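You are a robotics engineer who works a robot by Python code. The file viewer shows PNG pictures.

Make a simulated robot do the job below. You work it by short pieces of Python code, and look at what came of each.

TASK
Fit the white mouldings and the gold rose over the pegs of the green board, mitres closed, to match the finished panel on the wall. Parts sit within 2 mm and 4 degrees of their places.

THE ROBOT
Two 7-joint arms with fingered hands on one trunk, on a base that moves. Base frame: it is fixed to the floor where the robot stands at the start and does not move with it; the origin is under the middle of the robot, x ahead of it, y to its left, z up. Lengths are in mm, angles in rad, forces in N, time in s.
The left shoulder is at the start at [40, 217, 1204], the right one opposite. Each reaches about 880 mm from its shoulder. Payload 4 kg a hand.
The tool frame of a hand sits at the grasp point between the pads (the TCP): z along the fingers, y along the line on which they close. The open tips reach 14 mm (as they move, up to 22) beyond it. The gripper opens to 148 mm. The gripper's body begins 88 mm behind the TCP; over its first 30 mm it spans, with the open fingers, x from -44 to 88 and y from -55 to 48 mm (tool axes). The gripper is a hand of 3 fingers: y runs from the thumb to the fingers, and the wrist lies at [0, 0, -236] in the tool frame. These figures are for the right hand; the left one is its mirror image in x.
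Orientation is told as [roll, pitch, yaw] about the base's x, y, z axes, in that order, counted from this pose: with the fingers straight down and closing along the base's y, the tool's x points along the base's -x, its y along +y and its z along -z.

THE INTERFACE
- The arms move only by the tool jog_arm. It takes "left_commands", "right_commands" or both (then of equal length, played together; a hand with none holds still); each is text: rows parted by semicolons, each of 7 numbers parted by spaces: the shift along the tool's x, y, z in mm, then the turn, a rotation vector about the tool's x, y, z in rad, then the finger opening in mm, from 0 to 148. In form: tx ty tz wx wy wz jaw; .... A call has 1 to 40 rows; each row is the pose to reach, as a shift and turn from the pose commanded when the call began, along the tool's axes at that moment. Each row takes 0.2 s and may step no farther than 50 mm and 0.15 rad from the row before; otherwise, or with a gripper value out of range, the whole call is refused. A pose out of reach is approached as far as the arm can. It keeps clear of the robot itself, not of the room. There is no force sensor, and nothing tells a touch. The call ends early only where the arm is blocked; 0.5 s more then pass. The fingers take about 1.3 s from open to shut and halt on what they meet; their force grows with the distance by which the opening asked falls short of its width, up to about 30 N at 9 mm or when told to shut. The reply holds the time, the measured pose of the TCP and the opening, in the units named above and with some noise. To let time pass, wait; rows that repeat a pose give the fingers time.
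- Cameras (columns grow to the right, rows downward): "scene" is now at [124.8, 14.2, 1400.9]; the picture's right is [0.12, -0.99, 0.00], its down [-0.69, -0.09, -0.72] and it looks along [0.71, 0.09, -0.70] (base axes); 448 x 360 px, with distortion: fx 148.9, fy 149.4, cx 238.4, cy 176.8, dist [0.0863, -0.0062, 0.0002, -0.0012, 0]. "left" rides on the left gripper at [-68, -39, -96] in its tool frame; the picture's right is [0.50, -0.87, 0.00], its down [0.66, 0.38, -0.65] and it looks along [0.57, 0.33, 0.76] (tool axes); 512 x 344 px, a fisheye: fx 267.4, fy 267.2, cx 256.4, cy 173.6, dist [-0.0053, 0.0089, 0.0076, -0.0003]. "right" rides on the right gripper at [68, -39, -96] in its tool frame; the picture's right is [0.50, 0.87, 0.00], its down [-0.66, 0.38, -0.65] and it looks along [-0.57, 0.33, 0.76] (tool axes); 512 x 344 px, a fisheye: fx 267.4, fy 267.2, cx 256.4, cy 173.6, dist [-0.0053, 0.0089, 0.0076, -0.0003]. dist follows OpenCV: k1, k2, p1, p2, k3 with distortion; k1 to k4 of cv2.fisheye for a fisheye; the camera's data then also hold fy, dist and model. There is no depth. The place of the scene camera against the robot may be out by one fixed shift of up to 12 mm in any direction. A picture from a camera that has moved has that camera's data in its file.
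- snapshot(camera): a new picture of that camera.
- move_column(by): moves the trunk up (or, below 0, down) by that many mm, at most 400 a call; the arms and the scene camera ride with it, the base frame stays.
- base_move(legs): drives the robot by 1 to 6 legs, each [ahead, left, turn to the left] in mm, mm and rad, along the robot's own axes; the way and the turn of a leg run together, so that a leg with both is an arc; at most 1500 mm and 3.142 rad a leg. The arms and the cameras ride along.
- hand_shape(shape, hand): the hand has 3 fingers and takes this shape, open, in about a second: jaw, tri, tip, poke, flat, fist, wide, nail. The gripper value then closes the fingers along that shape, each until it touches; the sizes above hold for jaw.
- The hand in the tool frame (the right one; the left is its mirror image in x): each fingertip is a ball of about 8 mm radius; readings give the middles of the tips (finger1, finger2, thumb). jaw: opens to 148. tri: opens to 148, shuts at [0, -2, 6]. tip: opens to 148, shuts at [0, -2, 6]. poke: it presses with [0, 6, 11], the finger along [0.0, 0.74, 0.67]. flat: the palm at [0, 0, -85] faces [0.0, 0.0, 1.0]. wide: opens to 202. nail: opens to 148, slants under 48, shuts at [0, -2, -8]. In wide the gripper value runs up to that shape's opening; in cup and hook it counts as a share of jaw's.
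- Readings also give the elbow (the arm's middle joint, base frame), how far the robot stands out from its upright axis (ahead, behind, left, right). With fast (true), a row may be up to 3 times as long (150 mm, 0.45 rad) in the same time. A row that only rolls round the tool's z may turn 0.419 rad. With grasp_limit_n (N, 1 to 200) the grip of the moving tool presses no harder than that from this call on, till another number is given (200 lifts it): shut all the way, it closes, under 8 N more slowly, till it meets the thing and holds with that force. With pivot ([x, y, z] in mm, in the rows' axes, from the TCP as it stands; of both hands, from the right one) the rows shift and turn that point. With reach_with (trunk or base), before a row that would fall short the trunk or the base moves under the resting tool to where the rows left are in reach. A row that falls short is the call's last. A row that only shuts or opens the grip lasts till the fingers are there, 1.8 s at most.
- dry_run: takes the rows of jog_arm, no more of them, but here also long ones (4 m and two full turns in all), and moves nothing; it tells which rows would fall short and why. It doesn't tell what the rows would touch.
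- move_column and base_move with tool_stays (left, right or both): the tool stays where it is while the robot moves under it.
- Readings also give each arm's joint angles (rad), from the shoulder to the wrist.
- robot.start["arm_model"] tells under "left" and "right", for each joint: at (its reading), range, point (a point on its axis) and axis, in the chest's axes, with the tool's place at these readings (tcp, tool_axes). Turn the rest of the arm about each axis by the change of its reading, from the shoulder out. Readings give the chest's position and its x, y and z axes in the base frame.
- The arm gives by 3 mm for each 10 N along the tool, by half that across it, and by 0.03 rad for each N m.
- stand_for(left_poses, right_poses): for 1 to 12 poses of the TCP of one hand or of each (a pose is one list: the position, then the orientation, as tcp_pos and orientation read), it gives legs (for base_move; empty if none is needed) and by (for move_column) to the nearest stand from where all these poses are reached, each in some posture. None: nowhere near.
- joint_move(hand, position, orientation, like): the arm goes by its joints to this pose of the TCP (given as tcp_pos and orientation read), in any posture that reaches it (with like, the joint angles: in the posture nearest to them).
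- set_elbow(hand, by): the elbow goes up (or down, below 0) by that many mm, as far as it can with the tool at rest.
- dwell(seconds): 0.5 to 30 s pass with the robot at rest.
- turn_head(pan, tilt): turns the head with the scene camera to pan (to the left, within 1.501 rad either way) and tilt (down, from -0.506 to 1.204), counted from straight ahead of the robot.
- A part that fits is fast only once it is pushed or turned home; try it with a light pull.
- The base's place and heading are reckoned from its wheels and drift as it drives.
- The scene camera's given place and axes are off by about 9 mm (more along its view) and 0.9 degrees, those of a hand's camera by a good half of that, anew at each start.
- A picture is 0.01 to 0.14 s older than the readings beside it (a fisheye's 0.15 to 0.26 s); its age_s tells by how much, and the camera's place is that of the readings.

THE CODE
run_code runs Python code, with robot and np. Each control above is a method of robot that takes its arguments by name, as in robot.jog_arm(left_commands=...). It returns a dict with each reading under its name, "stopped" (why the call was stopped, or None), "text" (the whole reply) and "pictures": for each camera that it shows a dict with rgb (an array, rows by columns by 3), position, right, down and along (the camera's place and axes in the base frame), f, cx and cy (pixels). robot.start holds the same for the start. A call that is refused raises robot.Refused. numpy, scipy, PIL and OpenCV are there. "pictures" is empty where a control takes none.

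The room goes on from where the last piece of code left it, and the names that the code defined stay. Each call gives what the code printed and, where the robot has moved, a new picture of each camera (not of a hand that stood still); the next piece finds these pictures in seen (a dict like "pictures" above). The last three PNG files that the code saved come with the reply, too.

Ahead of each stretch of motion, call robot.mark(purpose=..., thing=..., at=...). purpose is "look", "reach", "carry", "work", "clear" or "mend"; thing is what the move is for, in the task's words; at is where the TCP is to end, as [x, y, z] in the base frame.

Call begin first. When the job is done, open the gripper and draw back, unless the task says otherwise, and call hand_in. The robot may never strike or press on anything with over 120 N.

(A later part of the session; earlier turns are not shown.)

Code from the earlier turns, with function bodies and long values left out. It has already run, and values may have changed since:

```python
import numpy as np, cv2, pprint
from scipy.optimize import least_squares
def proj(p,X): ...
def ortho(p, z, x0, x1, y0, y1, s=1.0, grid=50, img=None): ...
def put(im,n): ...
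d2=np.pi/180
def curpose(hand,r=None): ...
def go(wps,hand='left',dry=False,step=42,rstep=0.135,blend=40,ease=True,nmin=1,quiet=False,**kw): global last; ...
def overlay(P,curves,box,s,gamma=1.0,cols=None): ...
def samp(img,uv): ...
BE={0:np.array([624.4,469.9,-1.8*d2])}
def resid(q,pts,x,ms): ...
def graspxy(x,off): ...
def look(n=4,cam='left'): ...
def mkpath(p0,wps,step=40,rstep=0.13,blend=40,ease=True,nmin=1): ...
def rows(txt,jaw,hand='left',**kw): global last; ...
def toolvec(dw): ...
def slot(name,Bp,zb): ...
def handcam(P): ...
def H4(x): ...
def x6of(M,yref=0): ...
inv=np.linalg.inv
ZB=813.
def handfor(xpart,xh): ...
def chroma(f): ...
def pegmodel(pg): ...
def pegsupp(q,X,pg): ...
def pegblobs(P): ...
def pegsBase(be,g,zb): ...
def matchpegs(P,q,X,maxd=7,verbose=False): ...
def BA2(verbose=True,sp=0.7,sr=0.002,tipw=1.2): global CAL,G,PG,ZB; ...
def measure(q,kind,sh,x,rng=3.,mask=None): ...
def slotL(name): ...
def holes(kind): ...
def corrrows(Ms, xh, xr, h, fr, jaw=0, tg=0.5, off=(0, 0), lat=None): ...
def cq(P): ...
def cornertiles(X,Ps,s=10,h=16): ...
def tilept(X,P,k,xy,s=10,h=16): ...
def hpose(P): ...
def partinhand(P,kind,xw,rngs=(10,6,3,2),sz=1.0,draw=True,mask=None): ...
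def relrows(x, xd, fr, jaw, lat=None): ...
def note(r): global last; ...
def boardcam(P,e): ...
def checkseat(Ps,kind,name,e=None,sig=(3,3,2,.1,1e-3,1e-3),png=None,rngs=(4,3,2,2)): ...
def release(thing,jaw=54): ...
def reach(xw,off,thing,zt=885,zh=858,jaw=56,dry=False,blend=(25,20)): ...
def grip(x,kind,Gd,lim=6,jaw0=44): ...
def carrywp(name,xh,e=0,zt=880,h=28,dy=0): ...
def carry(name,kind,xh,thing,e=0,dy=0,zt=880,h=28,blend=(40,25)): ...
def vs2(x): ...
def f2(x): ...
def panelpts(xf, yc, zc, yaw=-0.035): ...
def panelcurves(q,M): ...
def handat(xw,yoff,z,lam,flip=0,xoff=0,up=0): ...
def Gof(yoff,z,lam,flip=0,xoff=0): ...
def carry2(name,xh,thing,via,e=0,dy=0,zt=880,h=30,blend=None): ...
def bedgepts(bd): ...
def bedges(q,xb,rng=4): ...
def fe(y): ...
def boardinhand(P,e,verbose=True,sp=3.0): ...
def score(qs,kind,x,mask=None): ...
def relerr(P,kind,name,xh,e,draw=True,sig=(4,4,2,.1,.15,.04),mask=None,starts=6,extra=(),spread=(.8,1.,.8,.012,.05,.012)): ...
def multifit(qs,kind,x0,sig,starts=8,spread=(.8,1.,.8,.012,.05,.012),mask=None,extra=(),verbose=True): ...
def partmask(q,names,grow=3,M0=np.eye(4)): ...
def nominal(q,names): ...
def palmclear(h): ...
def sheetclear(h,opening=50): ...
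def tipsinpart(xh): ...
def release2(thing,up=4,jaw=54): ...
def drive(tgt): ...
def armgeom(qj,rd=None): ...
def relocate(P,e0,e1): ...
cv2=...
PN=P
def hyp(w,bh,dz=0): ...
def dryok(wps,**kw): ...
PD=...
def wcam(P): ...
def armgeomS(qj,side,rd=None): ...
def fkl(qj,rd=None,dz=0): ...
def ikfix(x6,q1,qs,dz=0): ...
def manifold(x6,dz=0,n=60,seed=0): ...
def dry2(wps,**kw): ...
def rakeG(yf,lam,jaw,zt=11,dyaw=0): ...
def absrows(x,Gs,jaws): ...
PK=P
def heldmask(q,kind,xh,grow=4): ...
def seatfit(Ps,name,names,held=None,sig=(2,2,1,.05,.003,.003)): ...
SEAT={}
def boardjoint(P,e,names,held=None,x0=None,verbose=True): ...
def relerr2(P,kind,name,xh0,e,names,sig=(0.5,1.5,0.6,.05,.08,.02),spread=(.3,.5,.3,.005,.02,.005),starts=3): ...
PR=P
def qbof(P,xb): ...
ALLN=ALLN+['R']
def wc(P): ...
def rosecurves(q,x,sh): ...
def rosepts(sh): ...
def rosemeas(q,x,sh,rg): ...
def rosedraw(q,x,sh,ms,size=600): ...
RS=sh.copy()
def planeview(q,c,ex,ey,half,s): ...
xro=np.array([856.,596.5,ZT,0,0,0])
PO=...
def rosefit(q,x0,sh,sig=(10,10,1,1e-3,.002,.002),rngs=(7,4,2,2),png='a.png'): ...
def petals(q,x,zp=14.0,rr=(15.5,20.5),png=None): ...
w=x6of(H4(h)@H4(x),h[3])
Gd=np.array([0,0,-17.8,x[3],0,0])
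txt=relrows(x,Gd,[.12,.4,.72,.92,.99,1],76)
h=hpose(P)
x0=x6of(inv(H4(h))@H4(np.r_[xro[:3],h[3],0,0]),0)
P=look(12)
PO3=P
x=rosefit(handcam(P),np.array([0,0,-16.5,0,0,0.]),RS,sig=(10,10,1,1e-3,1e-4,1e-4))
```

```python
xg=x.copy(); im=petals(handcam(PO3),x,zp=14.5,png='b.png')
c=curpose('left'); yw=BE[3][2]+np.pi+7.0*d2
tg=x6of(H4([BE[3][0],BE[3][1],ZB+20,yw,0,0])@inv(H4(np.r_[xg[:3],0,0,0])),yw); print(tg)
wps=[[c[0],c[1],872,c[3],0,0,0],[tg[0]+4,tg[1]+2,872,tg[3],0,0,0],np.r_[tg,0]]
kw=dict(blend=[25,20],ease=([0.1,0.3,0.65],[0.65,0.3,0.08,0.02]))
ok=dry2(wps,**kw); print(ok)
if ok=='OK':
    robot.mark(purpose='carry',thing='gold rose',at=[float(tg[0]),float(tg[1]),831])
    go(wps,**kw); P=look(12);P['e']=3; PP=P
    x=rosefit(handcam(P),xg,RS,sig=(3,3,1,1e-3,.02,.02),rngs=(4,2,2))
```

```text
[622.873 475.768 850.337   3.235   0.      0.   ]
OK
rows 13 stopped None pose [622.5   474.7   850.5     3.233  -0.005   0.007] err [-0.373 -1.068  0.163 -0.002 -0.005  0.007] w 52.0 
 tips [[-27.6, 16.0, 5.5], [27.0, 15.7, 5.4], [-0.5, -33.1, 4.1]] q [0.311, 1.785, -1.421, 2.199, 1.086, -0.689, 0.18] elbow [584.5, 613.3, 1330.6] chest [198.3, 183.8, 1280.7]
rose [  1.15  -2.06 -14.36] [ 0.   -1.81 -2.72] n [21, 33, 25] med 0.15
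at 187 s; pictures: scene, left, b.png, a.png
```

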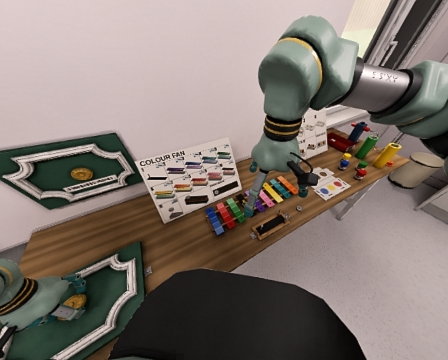

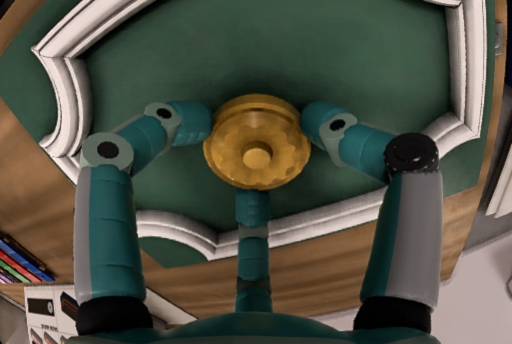

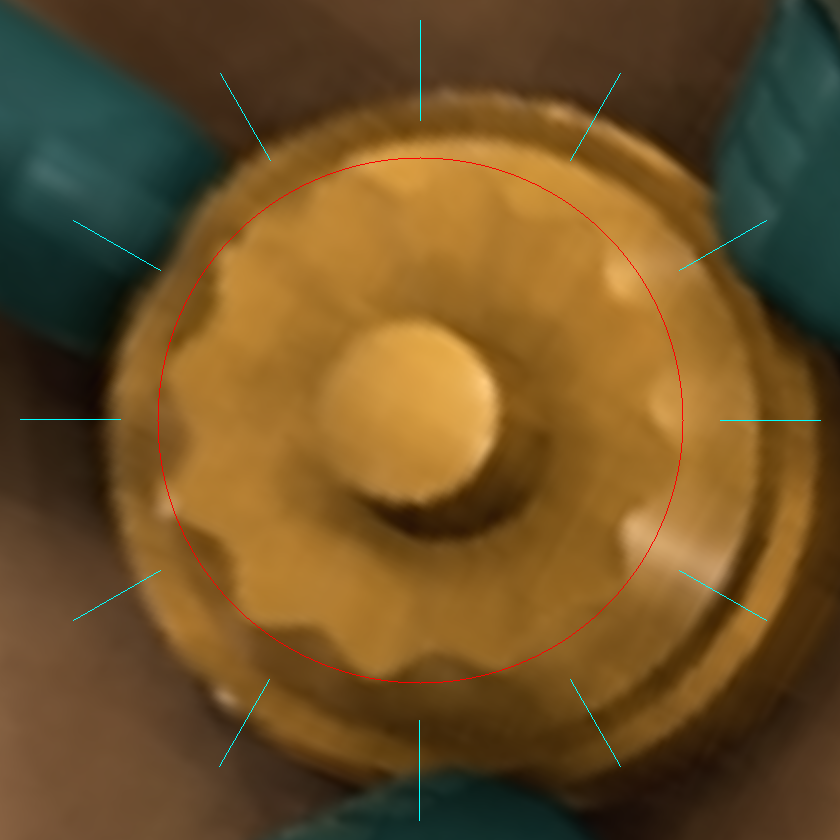

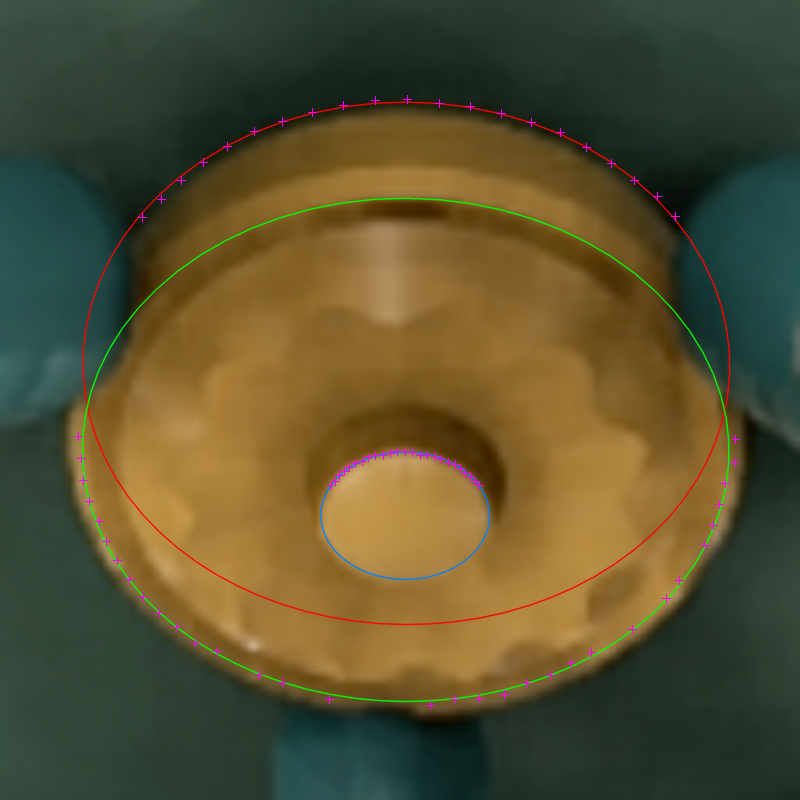

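```python
SEAT['L']=slotL('L'); SEAT['NL']=slotL('NL'); SEAT['N']=slotL('N'); SEAT['R']=slotL('R')
xb=boardjoint(PP,3,ALLN); print(xb.round(3), x6of(H4(hpose(PP))@H4(xb)).round(3))
PP['qb']=qbof(PP,xb)
for nm in ALLN: SEAT[nm]=seatfit([PD,PK,PN,PR,PP] if nm!='R' else [PR,PP],nm,ALLN)
xb=boardjoint(PP,3,ALLN,x0=xb); PP['qb']=qbof(PP,xb); print(xb.round(3))
xrh=np.array([0,-1.1,-16,-9.3*d2,0,0])
print('rose in board',x6of(inv(H4(xb))@H4(xrh),np.pi).round(3))
cv,cols=nominal(PP['qb'],ALLN); put(overlay(PP,cv,np.array([0,0,512,300]),3,0.8,cols),'a.png')
box=np.array([195,85,320,200]); put(np.hstack([overlay(PO3,[],box,6,0.8),overlay(PP,[],box,6,0.8)]),'b.png')
```

```text
pegs [] edges 62 {'FR': 102, 'NR': 102, 'FL': 41, 'NL': 2, 'L': 104, 'F': 135, 'N': 47, 'R': 18} shift [ 0.651  1.517  0.737 -0.001 -0.001 -0.004] sd [0.09 0.11 0.05]
[ -0.601  -1.373 -34.76   -3.262  -0.005   0.002] [622.685 475.292 815.997  -0.029   0.      0.004]
FR seat [-0.17 -0.    0.06] [-0.49  0.08  0.17] [98, 113, 40, 22, 100]
NR seat [ 0.6  -0.33  0.2 ] [-0.32  1.05  0.32] [94, 0, 41, 54, 95]
FL seat [0.19 0.48 0.66] [0.26 0.01 0.05] [49, 32, 0, 0, 37]
NL seat [ 0.   -0.87  0.2 ] [-0.66  0.01 -0.  ] [12, 0, 0, 0, 0]
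L seat [1.22 1.65 2.12] [-0.09  1.08 -0.02] [3, 0, 0, 0, 101]
F seat [ 0.31  0.2  -0.08] [-0.14  0.06  0.2 ] [195, 182, 0, 96, 135]
N seat [0.61 1.13 0.43] [-0.07  3.85  0.07] [142, 0, 116, 0, 52]
R seat [-0.03  0.63  0.45] [ 0.11  0.11 -0.04] [79, 15]
pegs [] edges 61 {'FR': 101, 'NR': 101, 'FL': 41, 'L': 103, 'F': 135, 'N': 52, 'R': 17} shift [ 0.114  0.024 -0.043 -0.     0.     0.001] sd [0.08 0.1  0.04]
[ -0.487  -1.35  -34.803  -3.262  -0.005   0.003]
rose in board [-0.403 -0.205 18.806  3.1   -0.005  0.003]
at 187 s; pictures: a.png, b.png
```

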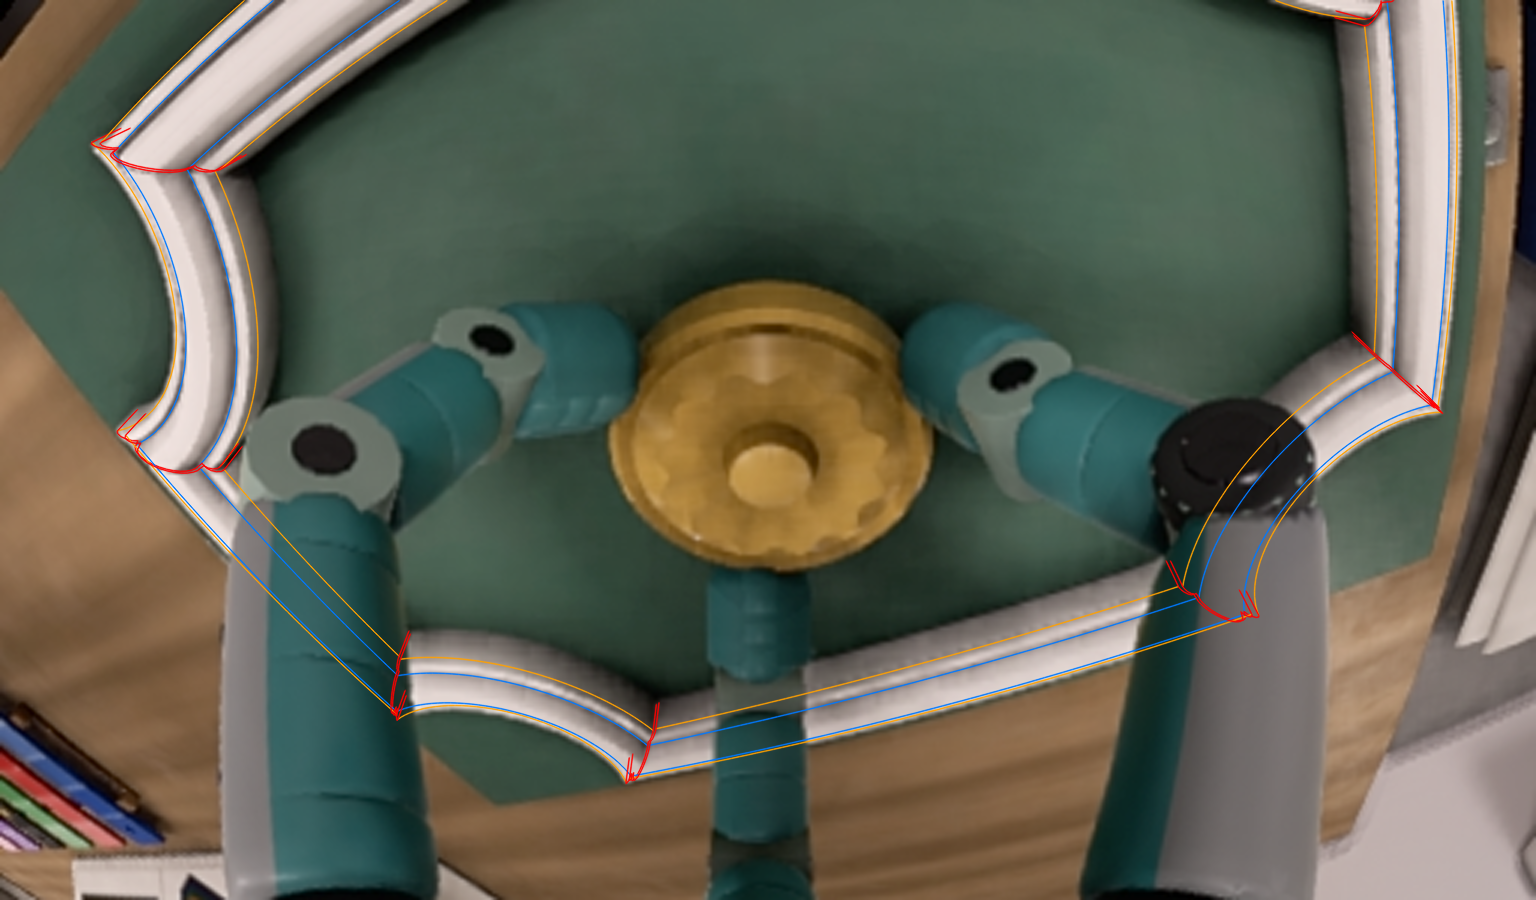

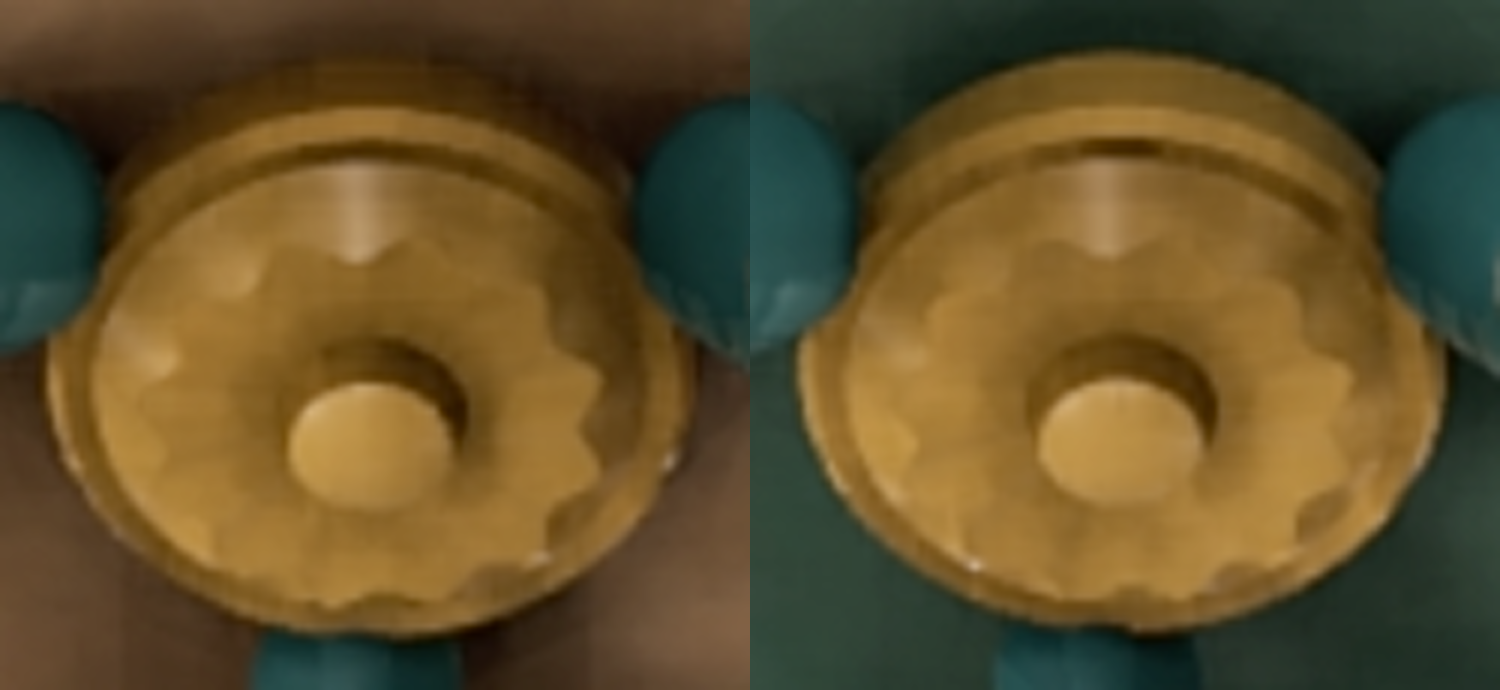

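```python
xrh=np.array([0,-1.1,-16.3,-9.3*d2,0,0])
def roserel(xb):
    Ms=H4(xb)@H4([0,0,0,np.pi,0,0]); xr=x6of(inv(Ms)@H4(xrh),0); print('rose in slot',xr[:3].round(2),(xr[3:]/d2).round(2)); return Ms,xr
Ms,xr=roserel(xb)
txt=corrrows(Ms,xrh,xr,10.8,[.3,.8,1,1],off=(0,0),tg=.5,lat=[.4,.85,1,1]); print(txt)
rows(txt,0)
P=look(10);P['e']=3; PP2=P
xb=boardjoint(P,3,ALLN); P['qb']=qbof(P,xb); Ms,xr=roserel(xb)
```

```text
rose in slot [ 0.4   0.21 18.51] [-2.41  0.31 -0.15]
0.19 -0.06 2.31 0.0010 0.0007 -0.0168 0.0; 0.40 -0.13 6.16 0.0021 0.0014 -0.0357 0.0; 0.47 -0.15 7.71 0.0025 0.0017 -0.0420 0.0; 0.47 -0.15 7.71 0.0025 0.0017 -0.0420 0.0
stopped None pose [624.1   475.9   841.7     3.273   0.006   0.004] w 51.6 tips [[-27.6, 16.0, 5.5], [27.2, 15.9, 4.5], [-0.5, -33.1, 4.1]] t 187.6
pegs [] edges 32 {'FR': 87, 'NR': 110, 'FL': 38, 'NL': 8, 'L': 106, 'F': 144, 'N': 41, 'R': 31} shift [ 0.288  1.966 -0.501  0.003 -0.002 -0.003] sd [0.09 0.1  0.04]
rose in slot [-0.53 -1.91 10.67] [-0.34 -0.13 -0.06]
at 188 s; pictures: scene, left
```

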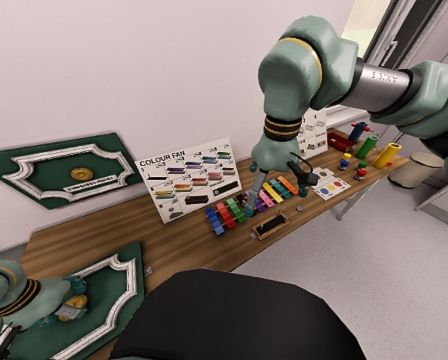

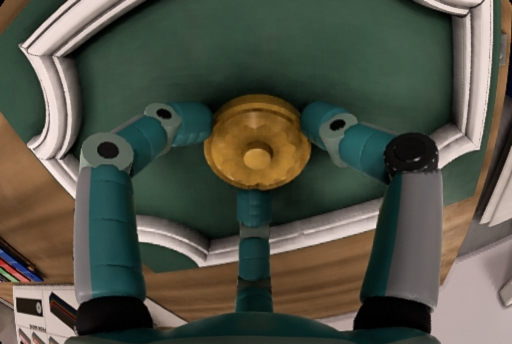

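```python
txt=corrrows(Ms,xrh,xr,8.0,[.15,.6,1,1],off=(0,0),tg=.5,lat=[.6,1,1,1]); print(txt)
rows(txt,0)
P=look(10);P['e']=3; PP3=P
xb=boardjoint(P,3,ALLN); P['qb']=qbof(P,xb); Ms,xr=roserel(xb)
x=rosefit(handcam(P),xg,RS,sig=(3,3,1,1e-3,.02,.02),rngs=(4,2,2),png=None)
```

```text
-0.49 1.07 0.40 -0.0007 0.0002 -0.0035 0.0; -0.82 1.79 1.60 -0.0012 0.0003 -0.0059 0.0; -0.82 1.79 2.67 -0.0012 0.0003 -0.0059 0.0; -0.82 1.79 2.67 -0.0012 0.0003 -0.0059 0.0
stopped None pose [621.4   473.9   840.7     3.28   -0.002  -0.001] w 51.6 tips [[-27.6, 16.0, 5.5], [27.2, 15.9, 4.5], [-0.5, -33.1, 4.1]] t 188.5
pegs [] edges 25 {'FR': 92, 'NR': 109, 'FL': 40, 'NL': 16, 'L': 104, 'F': 139, 'N': 38, 'R': 30} shift [ 0.995  1.615  0.419  0.001  0.    -0.001] sd [0.09 0.11 0.04]
rose in slot [0.69 1.11 8.23] [0.28 0.09 0.21]
rose [  1.02  -2.22 -14.31] [ 0.   -1.84 -3.  ] n [21, 32, 25] med 0.18
at 189 s; pictures: scene, left
```

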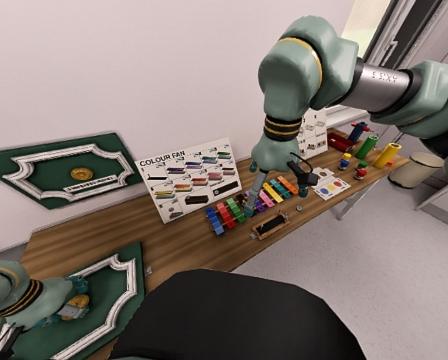

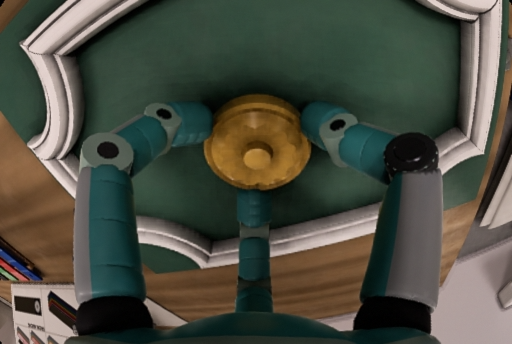

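```python
robot.mark(purpose='work',thing='gold rose',at=[622,475,830])
txt=corrrows(Ms,xrh,xr,-1.5,[.15,.42,.7,.93,1],off=(0.2,0.35),tg=0,lat=[.85,1,1,1,1]); print(txt)
rows(txt,0)
P=look(10);P['e']=3; PP4=P
xb=boardjoint(P,3,ALLN); P['qb']=qbof(P,xb); Ms,xr=roserel(xb)
x=rosefit(handcam(P),xg,RS,sig=(3,3,1,1e-3,.02,.02),rngs=(4,2,2),png=None)
box=np.array([195,85,320,200]); put(np.hstack([overlay(PP3,[],box,6,0.8),overlay(P,[],box,6,0.8)]),'b.png')
```

```text
0.51 -0.57 1.46 0.0000 -0.0000 0.0042 0.0; 0.59 -0.68 4.09 0.0000 -0.0000 0.0049 0.0; 0.58 -0.69 6.81 0.0000 -0.0000 0.0049 0.0; 0.58 -0.69 9.05 0.0000 -0.0000 0.0049 0.0; 0.57 -0.69 9.73 0.0000 -0.0000 0.0049 0.0
stopped None pose [622.5   474.1   831.7     3.272   0.001  -0.001] w 52.5 tips [[-26.8, 15.2, 4.8], [27.1, 15.7, 5.1], [-0.5, -33.1, 4.1]] t 189.8
pegs [] edges 19 {'FR': 86, 'NR': 110, 'FL': 42, 'NL': 16, 'L': 96, 'F': 125, 'N': 42, 'R': 35} shift [ 0.635  1.468  0.099 -0.002 -0.001  0.   ] sd [0.09 0.11 0.04]
rose in slot [ 0.69  0.3  -0.07] [-0.07  0.04  0.06]
rose [  0.78  -1.81 -14.79] [-0.   -0.64 -1.62] n [21, 33, 25] med 0.18
at 190 s; pictures: scene, left, b.png
```

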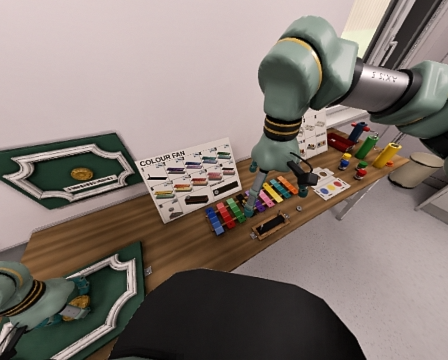

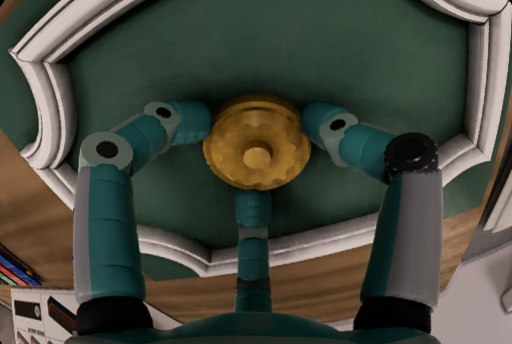

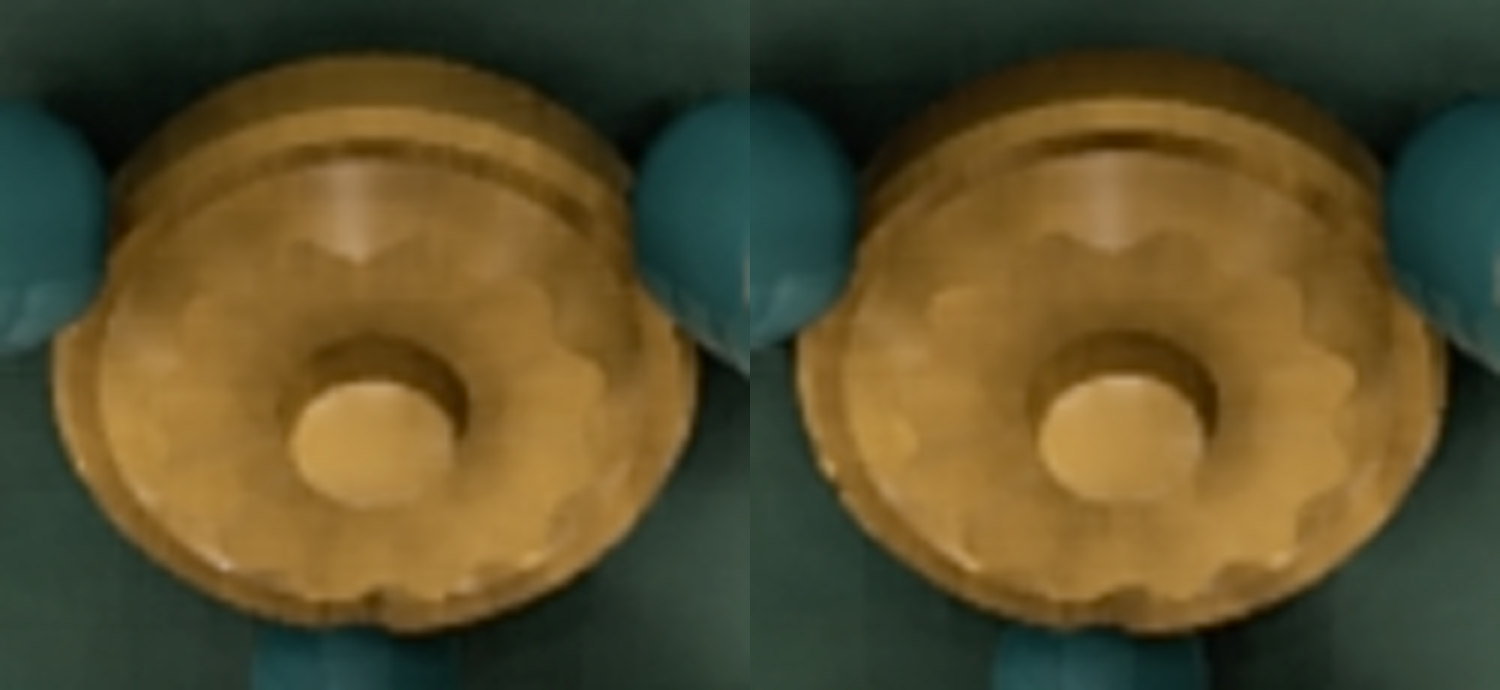

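```python
release2('gold rose',up=4,jaw=74)
P=look(12);P['e']=3; PQ=P
xb=boardjoint(P,3,ALLN); P['qb']=qbof(P,xb)
xr_=rosefit(P['qb'],np.zeros(6),RS,sig=(3,3,1,1e-3,1e-4,1e-4),rngs=(4,2,2),png=None)
im=petals(P['qb'],xr_,zp=14.5,png='b.png')
ims=[]
for t in ([545,555,925,3.27],[530,530,940,3.27],[560,570,930,3.1],[520,560,930,3.3]):
    Mb=inv(H4(np.r_[t,0,0]))@H4([BE[3][0],BE[3][1],ZB,BE[3][2],0,0]); q=qbof(PO,x6of(Mb)); cv,cols=nominal(q,ALLN)
    ims.append(overlay(PO,cv,np.array([0,0,512,344]),1.5,0.8,cols))
put(np.vstack([np.hstack(ims[:2]),np.hstack(ims[2:])]),'a.png')
```

```text
stopped None pose [621.9   473.9   832.4     3.273  -0.003  -0.   ] w 70.0 tips [[-36.4, 20.3, 5.4], [36.4, 20.9, 5.0], [-0.5, -42.4, 5.6]] t 190.8
pegs [] edges 26 {'FR': 90, 'NR': 101, 'FL': 36, 'NL': 16, 'L': 94, 'F': 136, 'N': 40, 'R': 26} shift [ 1.091  1.302  0.353 -0.002 -0.001 -0.002] sd [0.09 0.11 0.04]
rose [-1.05  0.25  1.19] [-0.  0.  0.] n [23, 38, 25] med 0.35
at 191 s; pictures: scene, left, b.png, a.png
```

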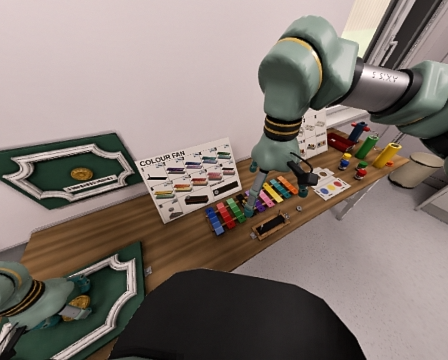

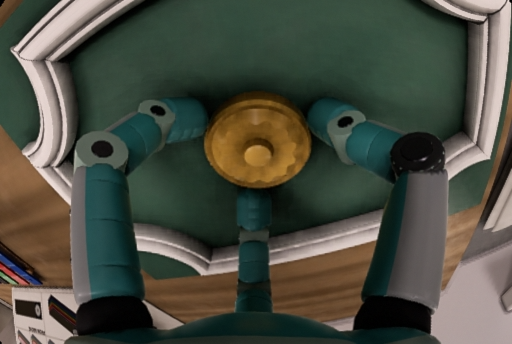

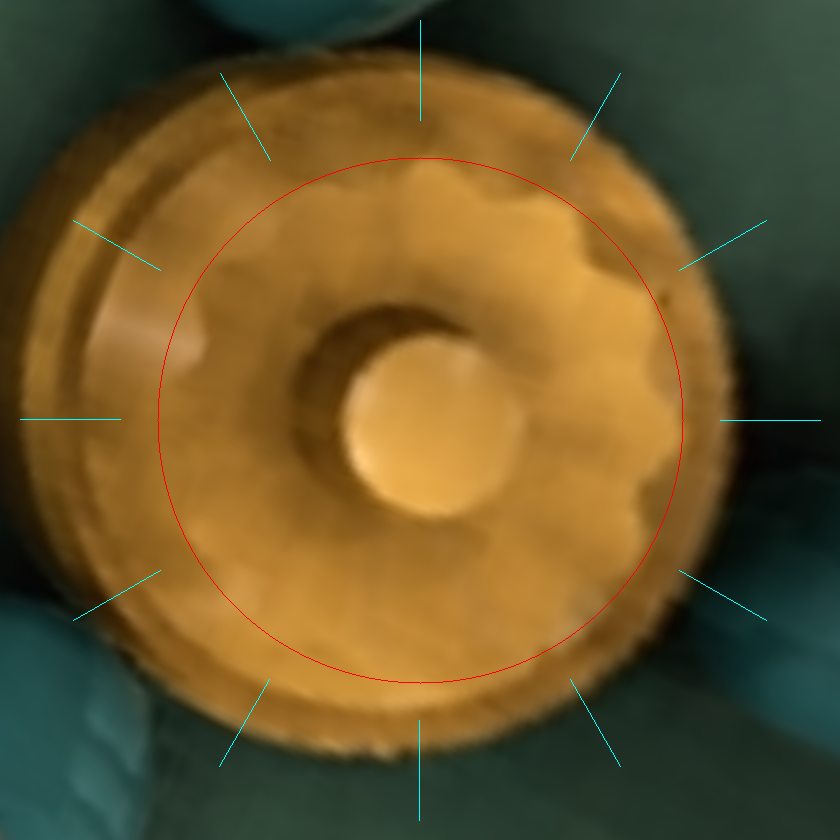

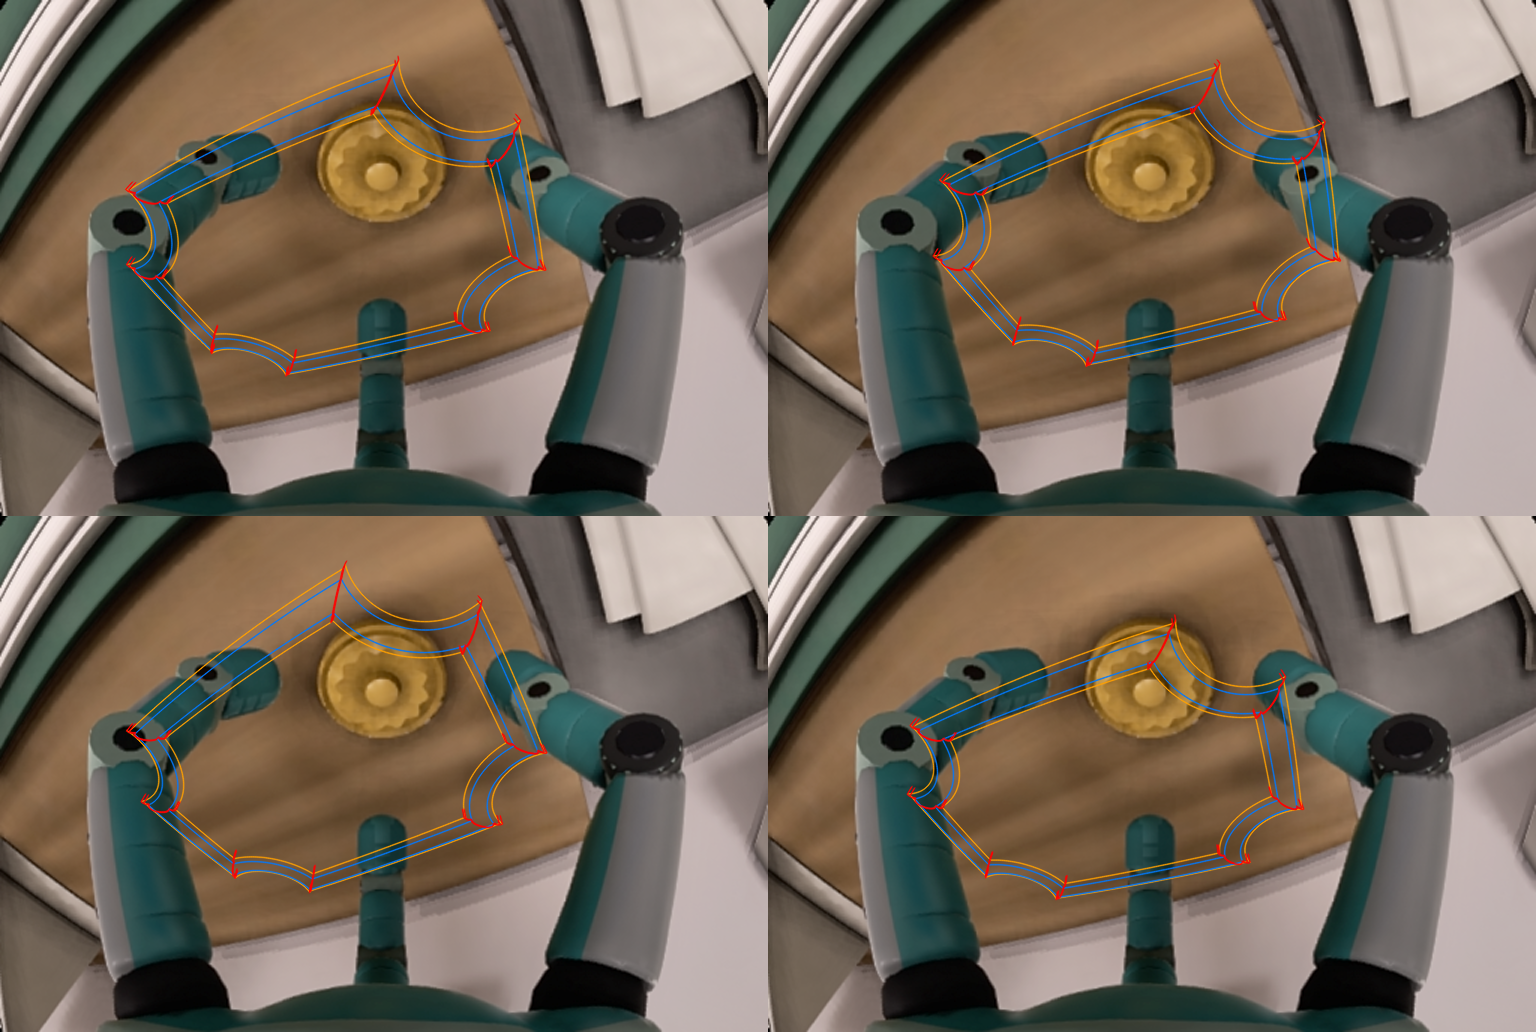

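```python
c=curpose('left')
wps=[[c[0],c[1],882,c[3],0,0,90],[538,582,930,3.27,0,0,148]]
kw=dict(blend=30,ease=([0.25,0.6],[0.65,0.3,0.08,0.02]))
ok=dry2(wps,**kw); print(ok)
if ok=='OK':
    robot.mark(purpose='clear',thing='gold rose',at=[538,582,930])
    go(wps,grasp_limit_n=200,**kw); P=look(24);P['e']=3; PZ=P
    xb=boardjoint(P,3,ALLN); P['qb']=qbof(P,xb); print(P['qb']['position'])
    put(overlay(P,[],np.array([60,20,440,290]),4,0.9),'a.png')
    put(ortho(P['qb'],10,-135,135,-175,175,4,grid=0),'b.png')
```

```text
OK
rows 9 stopped None pose [540.5   581.9   931.8     3.273  -0.003  -0.   ] err [ 2.5   -0.1    1.8    0.003 -0.003 -0.   ] w 148.1 
 tips [[-71.0, 41.4, 7.0], [70.7, 42.0, 7.0], [-0.1, -81.4, 5.9]] q [0.379, 2.168, -1.836, 2.302, 0.794, -0.269, 0.023] elbow [510.3, 619.3, 1443.8] chest [198.4, 185.6, 1278.0]
pegs [] edges 104 {'FR': 67, 'NR': 13, 'FL': 64, 'NL': 114, 'L': 52, 'F': 122, 'N': 215, 'R': 28} shift [ 1.082  0.364  2.101  0.001 -0.002 -0.001] sd [0.1  0.09 0.16]
[-157.664  132.246  214.524]
at 193 s; pictures: scene, left, a.png, b.png
```

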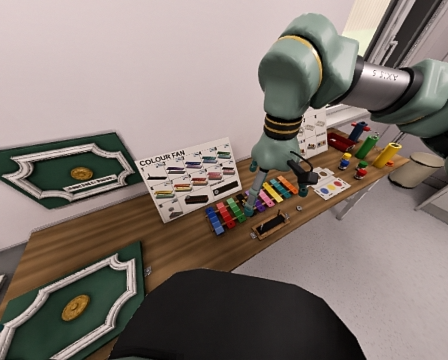

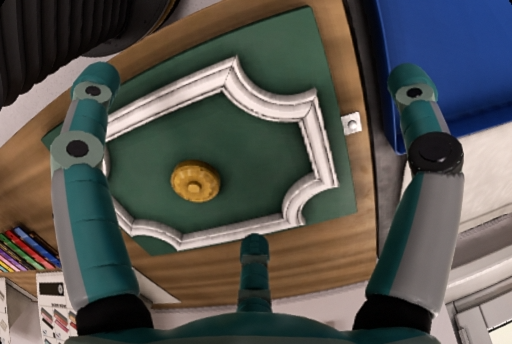

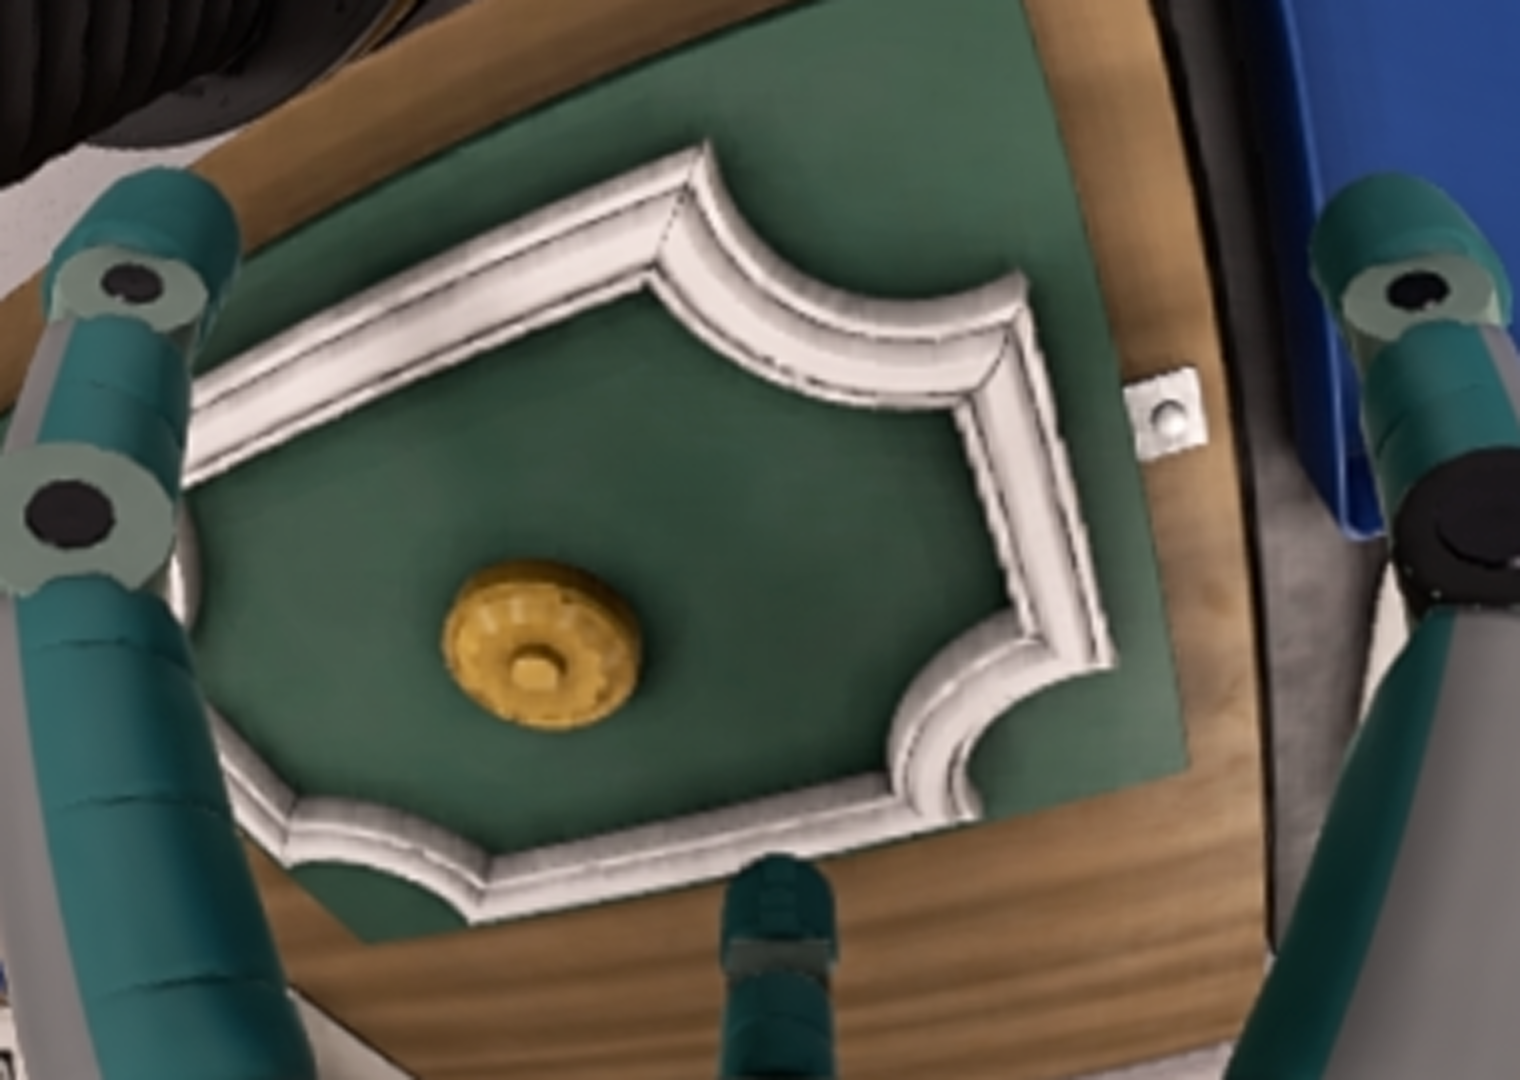

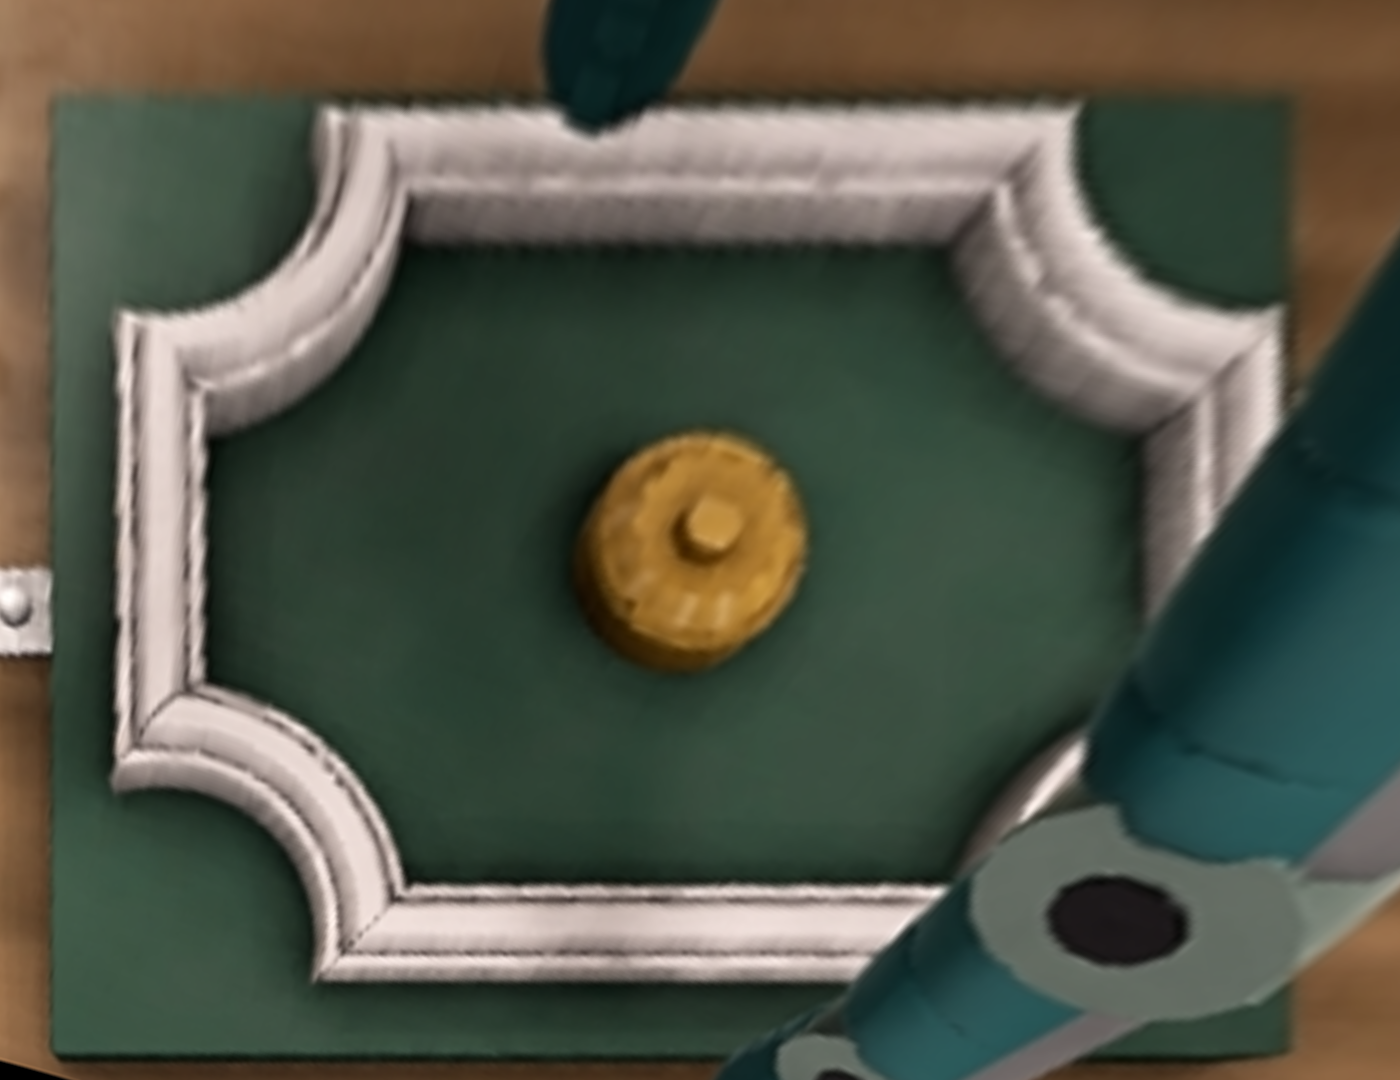

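```python
for it in range(2):
    for Pp in (PP,PQ,PZ):
        Pp['qb']=qbof(Pp,boardjoint(Pp,3,ALLN,verbose=False))
    for nm in ALLN: SEAT[nm]=seatfit([PD,PK,PN,PR,PP,PQ,PZ] if nm!='R' else [PR,PP,PQ,PZ],nm,ALLN,sig=(2,2,2,.05,.05,.05))
    print()
x=np.zeros(6); pts=rosepts(RS)
for rg in (3,2):
    MS=[rosemeas(Pp['qb'],x,RS,rg) for Pp in (PQ,PZ)]
    s=least_squares(lambda y:np.r_[np.concatenate([resid(Pp['qb'],pts,y,ms) for Pp,ms in zip((PQ,PZ),MS)])/0.5,y/[3,3,2,1e-3,.003,.003]],x,loss='cauchy'); x=s.x
print('rose',x[:3].round(2),(x[3:]/d2).round(2))
cv,cols=nominal(PZ['qb'],ALLN); put(overlay(PZ,cv,np.array([190,40,360,240]),7,0.9,cols),'a.png')
put(overlay(PZ,[],np.array([190,40,360,240]),7,1.1),'b.png')
```

```text
FR seat [-0.02  0.04  0.13] [-0.77  0.31  0.51] [103, 114, 38, 24, 99, 89, 61]
NR seat [ 0.59 -0.33  0.14] [-0.3   1.    0.48] [97, 0, 40, 55, 92, 92, 12]
FL seat [-0.46  0.4   0.64] [ 0.95 -0.92  0.48] [48, 32, 0, 0, 40, 32, 56]
NL seat [ 0.07 -0.61 -0.18] [-0.89 -0.75 -0.8 ] [11, 0, 0, 0, 0, 12, 107]
L seat [-0.03 -0.19  0.16] [-0.54  0.58  0.64] [2, 0, 0, 0, 103, 94, 113]
F seat [ 0.28  0.26 -0.02] [-0.1   0.2   0.17] [196, 182, 0, 96, 137, 133, 112]
N seat [0.05 0.92 0.19] [-0.04  2.97 -0.  ] [135, 0, 108, 0, 44, 36, 211]
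R seat [0.1  0.76 0.41] [ 0.16  1.47 -0.06] [76, 17, 26, 27]

FR seat [-0.17  0.06  0.15] [-0.59  0.39  0.56] [98, 113, 37, 24, 99, 86, 66]
NR seat [ 0.49 -0.34  0.08] [-0.18  0.82  0.47] [97, 0, 38, 56, 90, 91, 14]
FL seat [0.17 0.23 0.45] [-0.2 -0.7  0.7] [48, 32, 0, 0, 39, 32, 54]
NL seat [-0.36 -0.51 -0.38] [-0.45 -1.02 -1.11] [11, 0, 0, 0, 1, 11, 107]
L seat [-0.33 -0.27  0.18] [-0.45  0.37  0.43] [2, 0, 0, 0, 105, 96, 111]
F seat [ 0.03  0.27 -0.  ] [-0.12  0.21  0.2 ] [196, 185, 0, 96, 135, 133, 111]
N seat [0.22 0.87 0.08] [-0.03  2.86 -0.02] [137, 0, 110, 0, 43, 33, 212]
R seat [-0.09  0.75  0.48] [ 0.17  1.43 -0.2 ] [77, 16, 26, 26]

rose [-1.01  0.23  0.49] [-0.    0.02  1.61]
at 193 s; pictures: a.png, b.png
```

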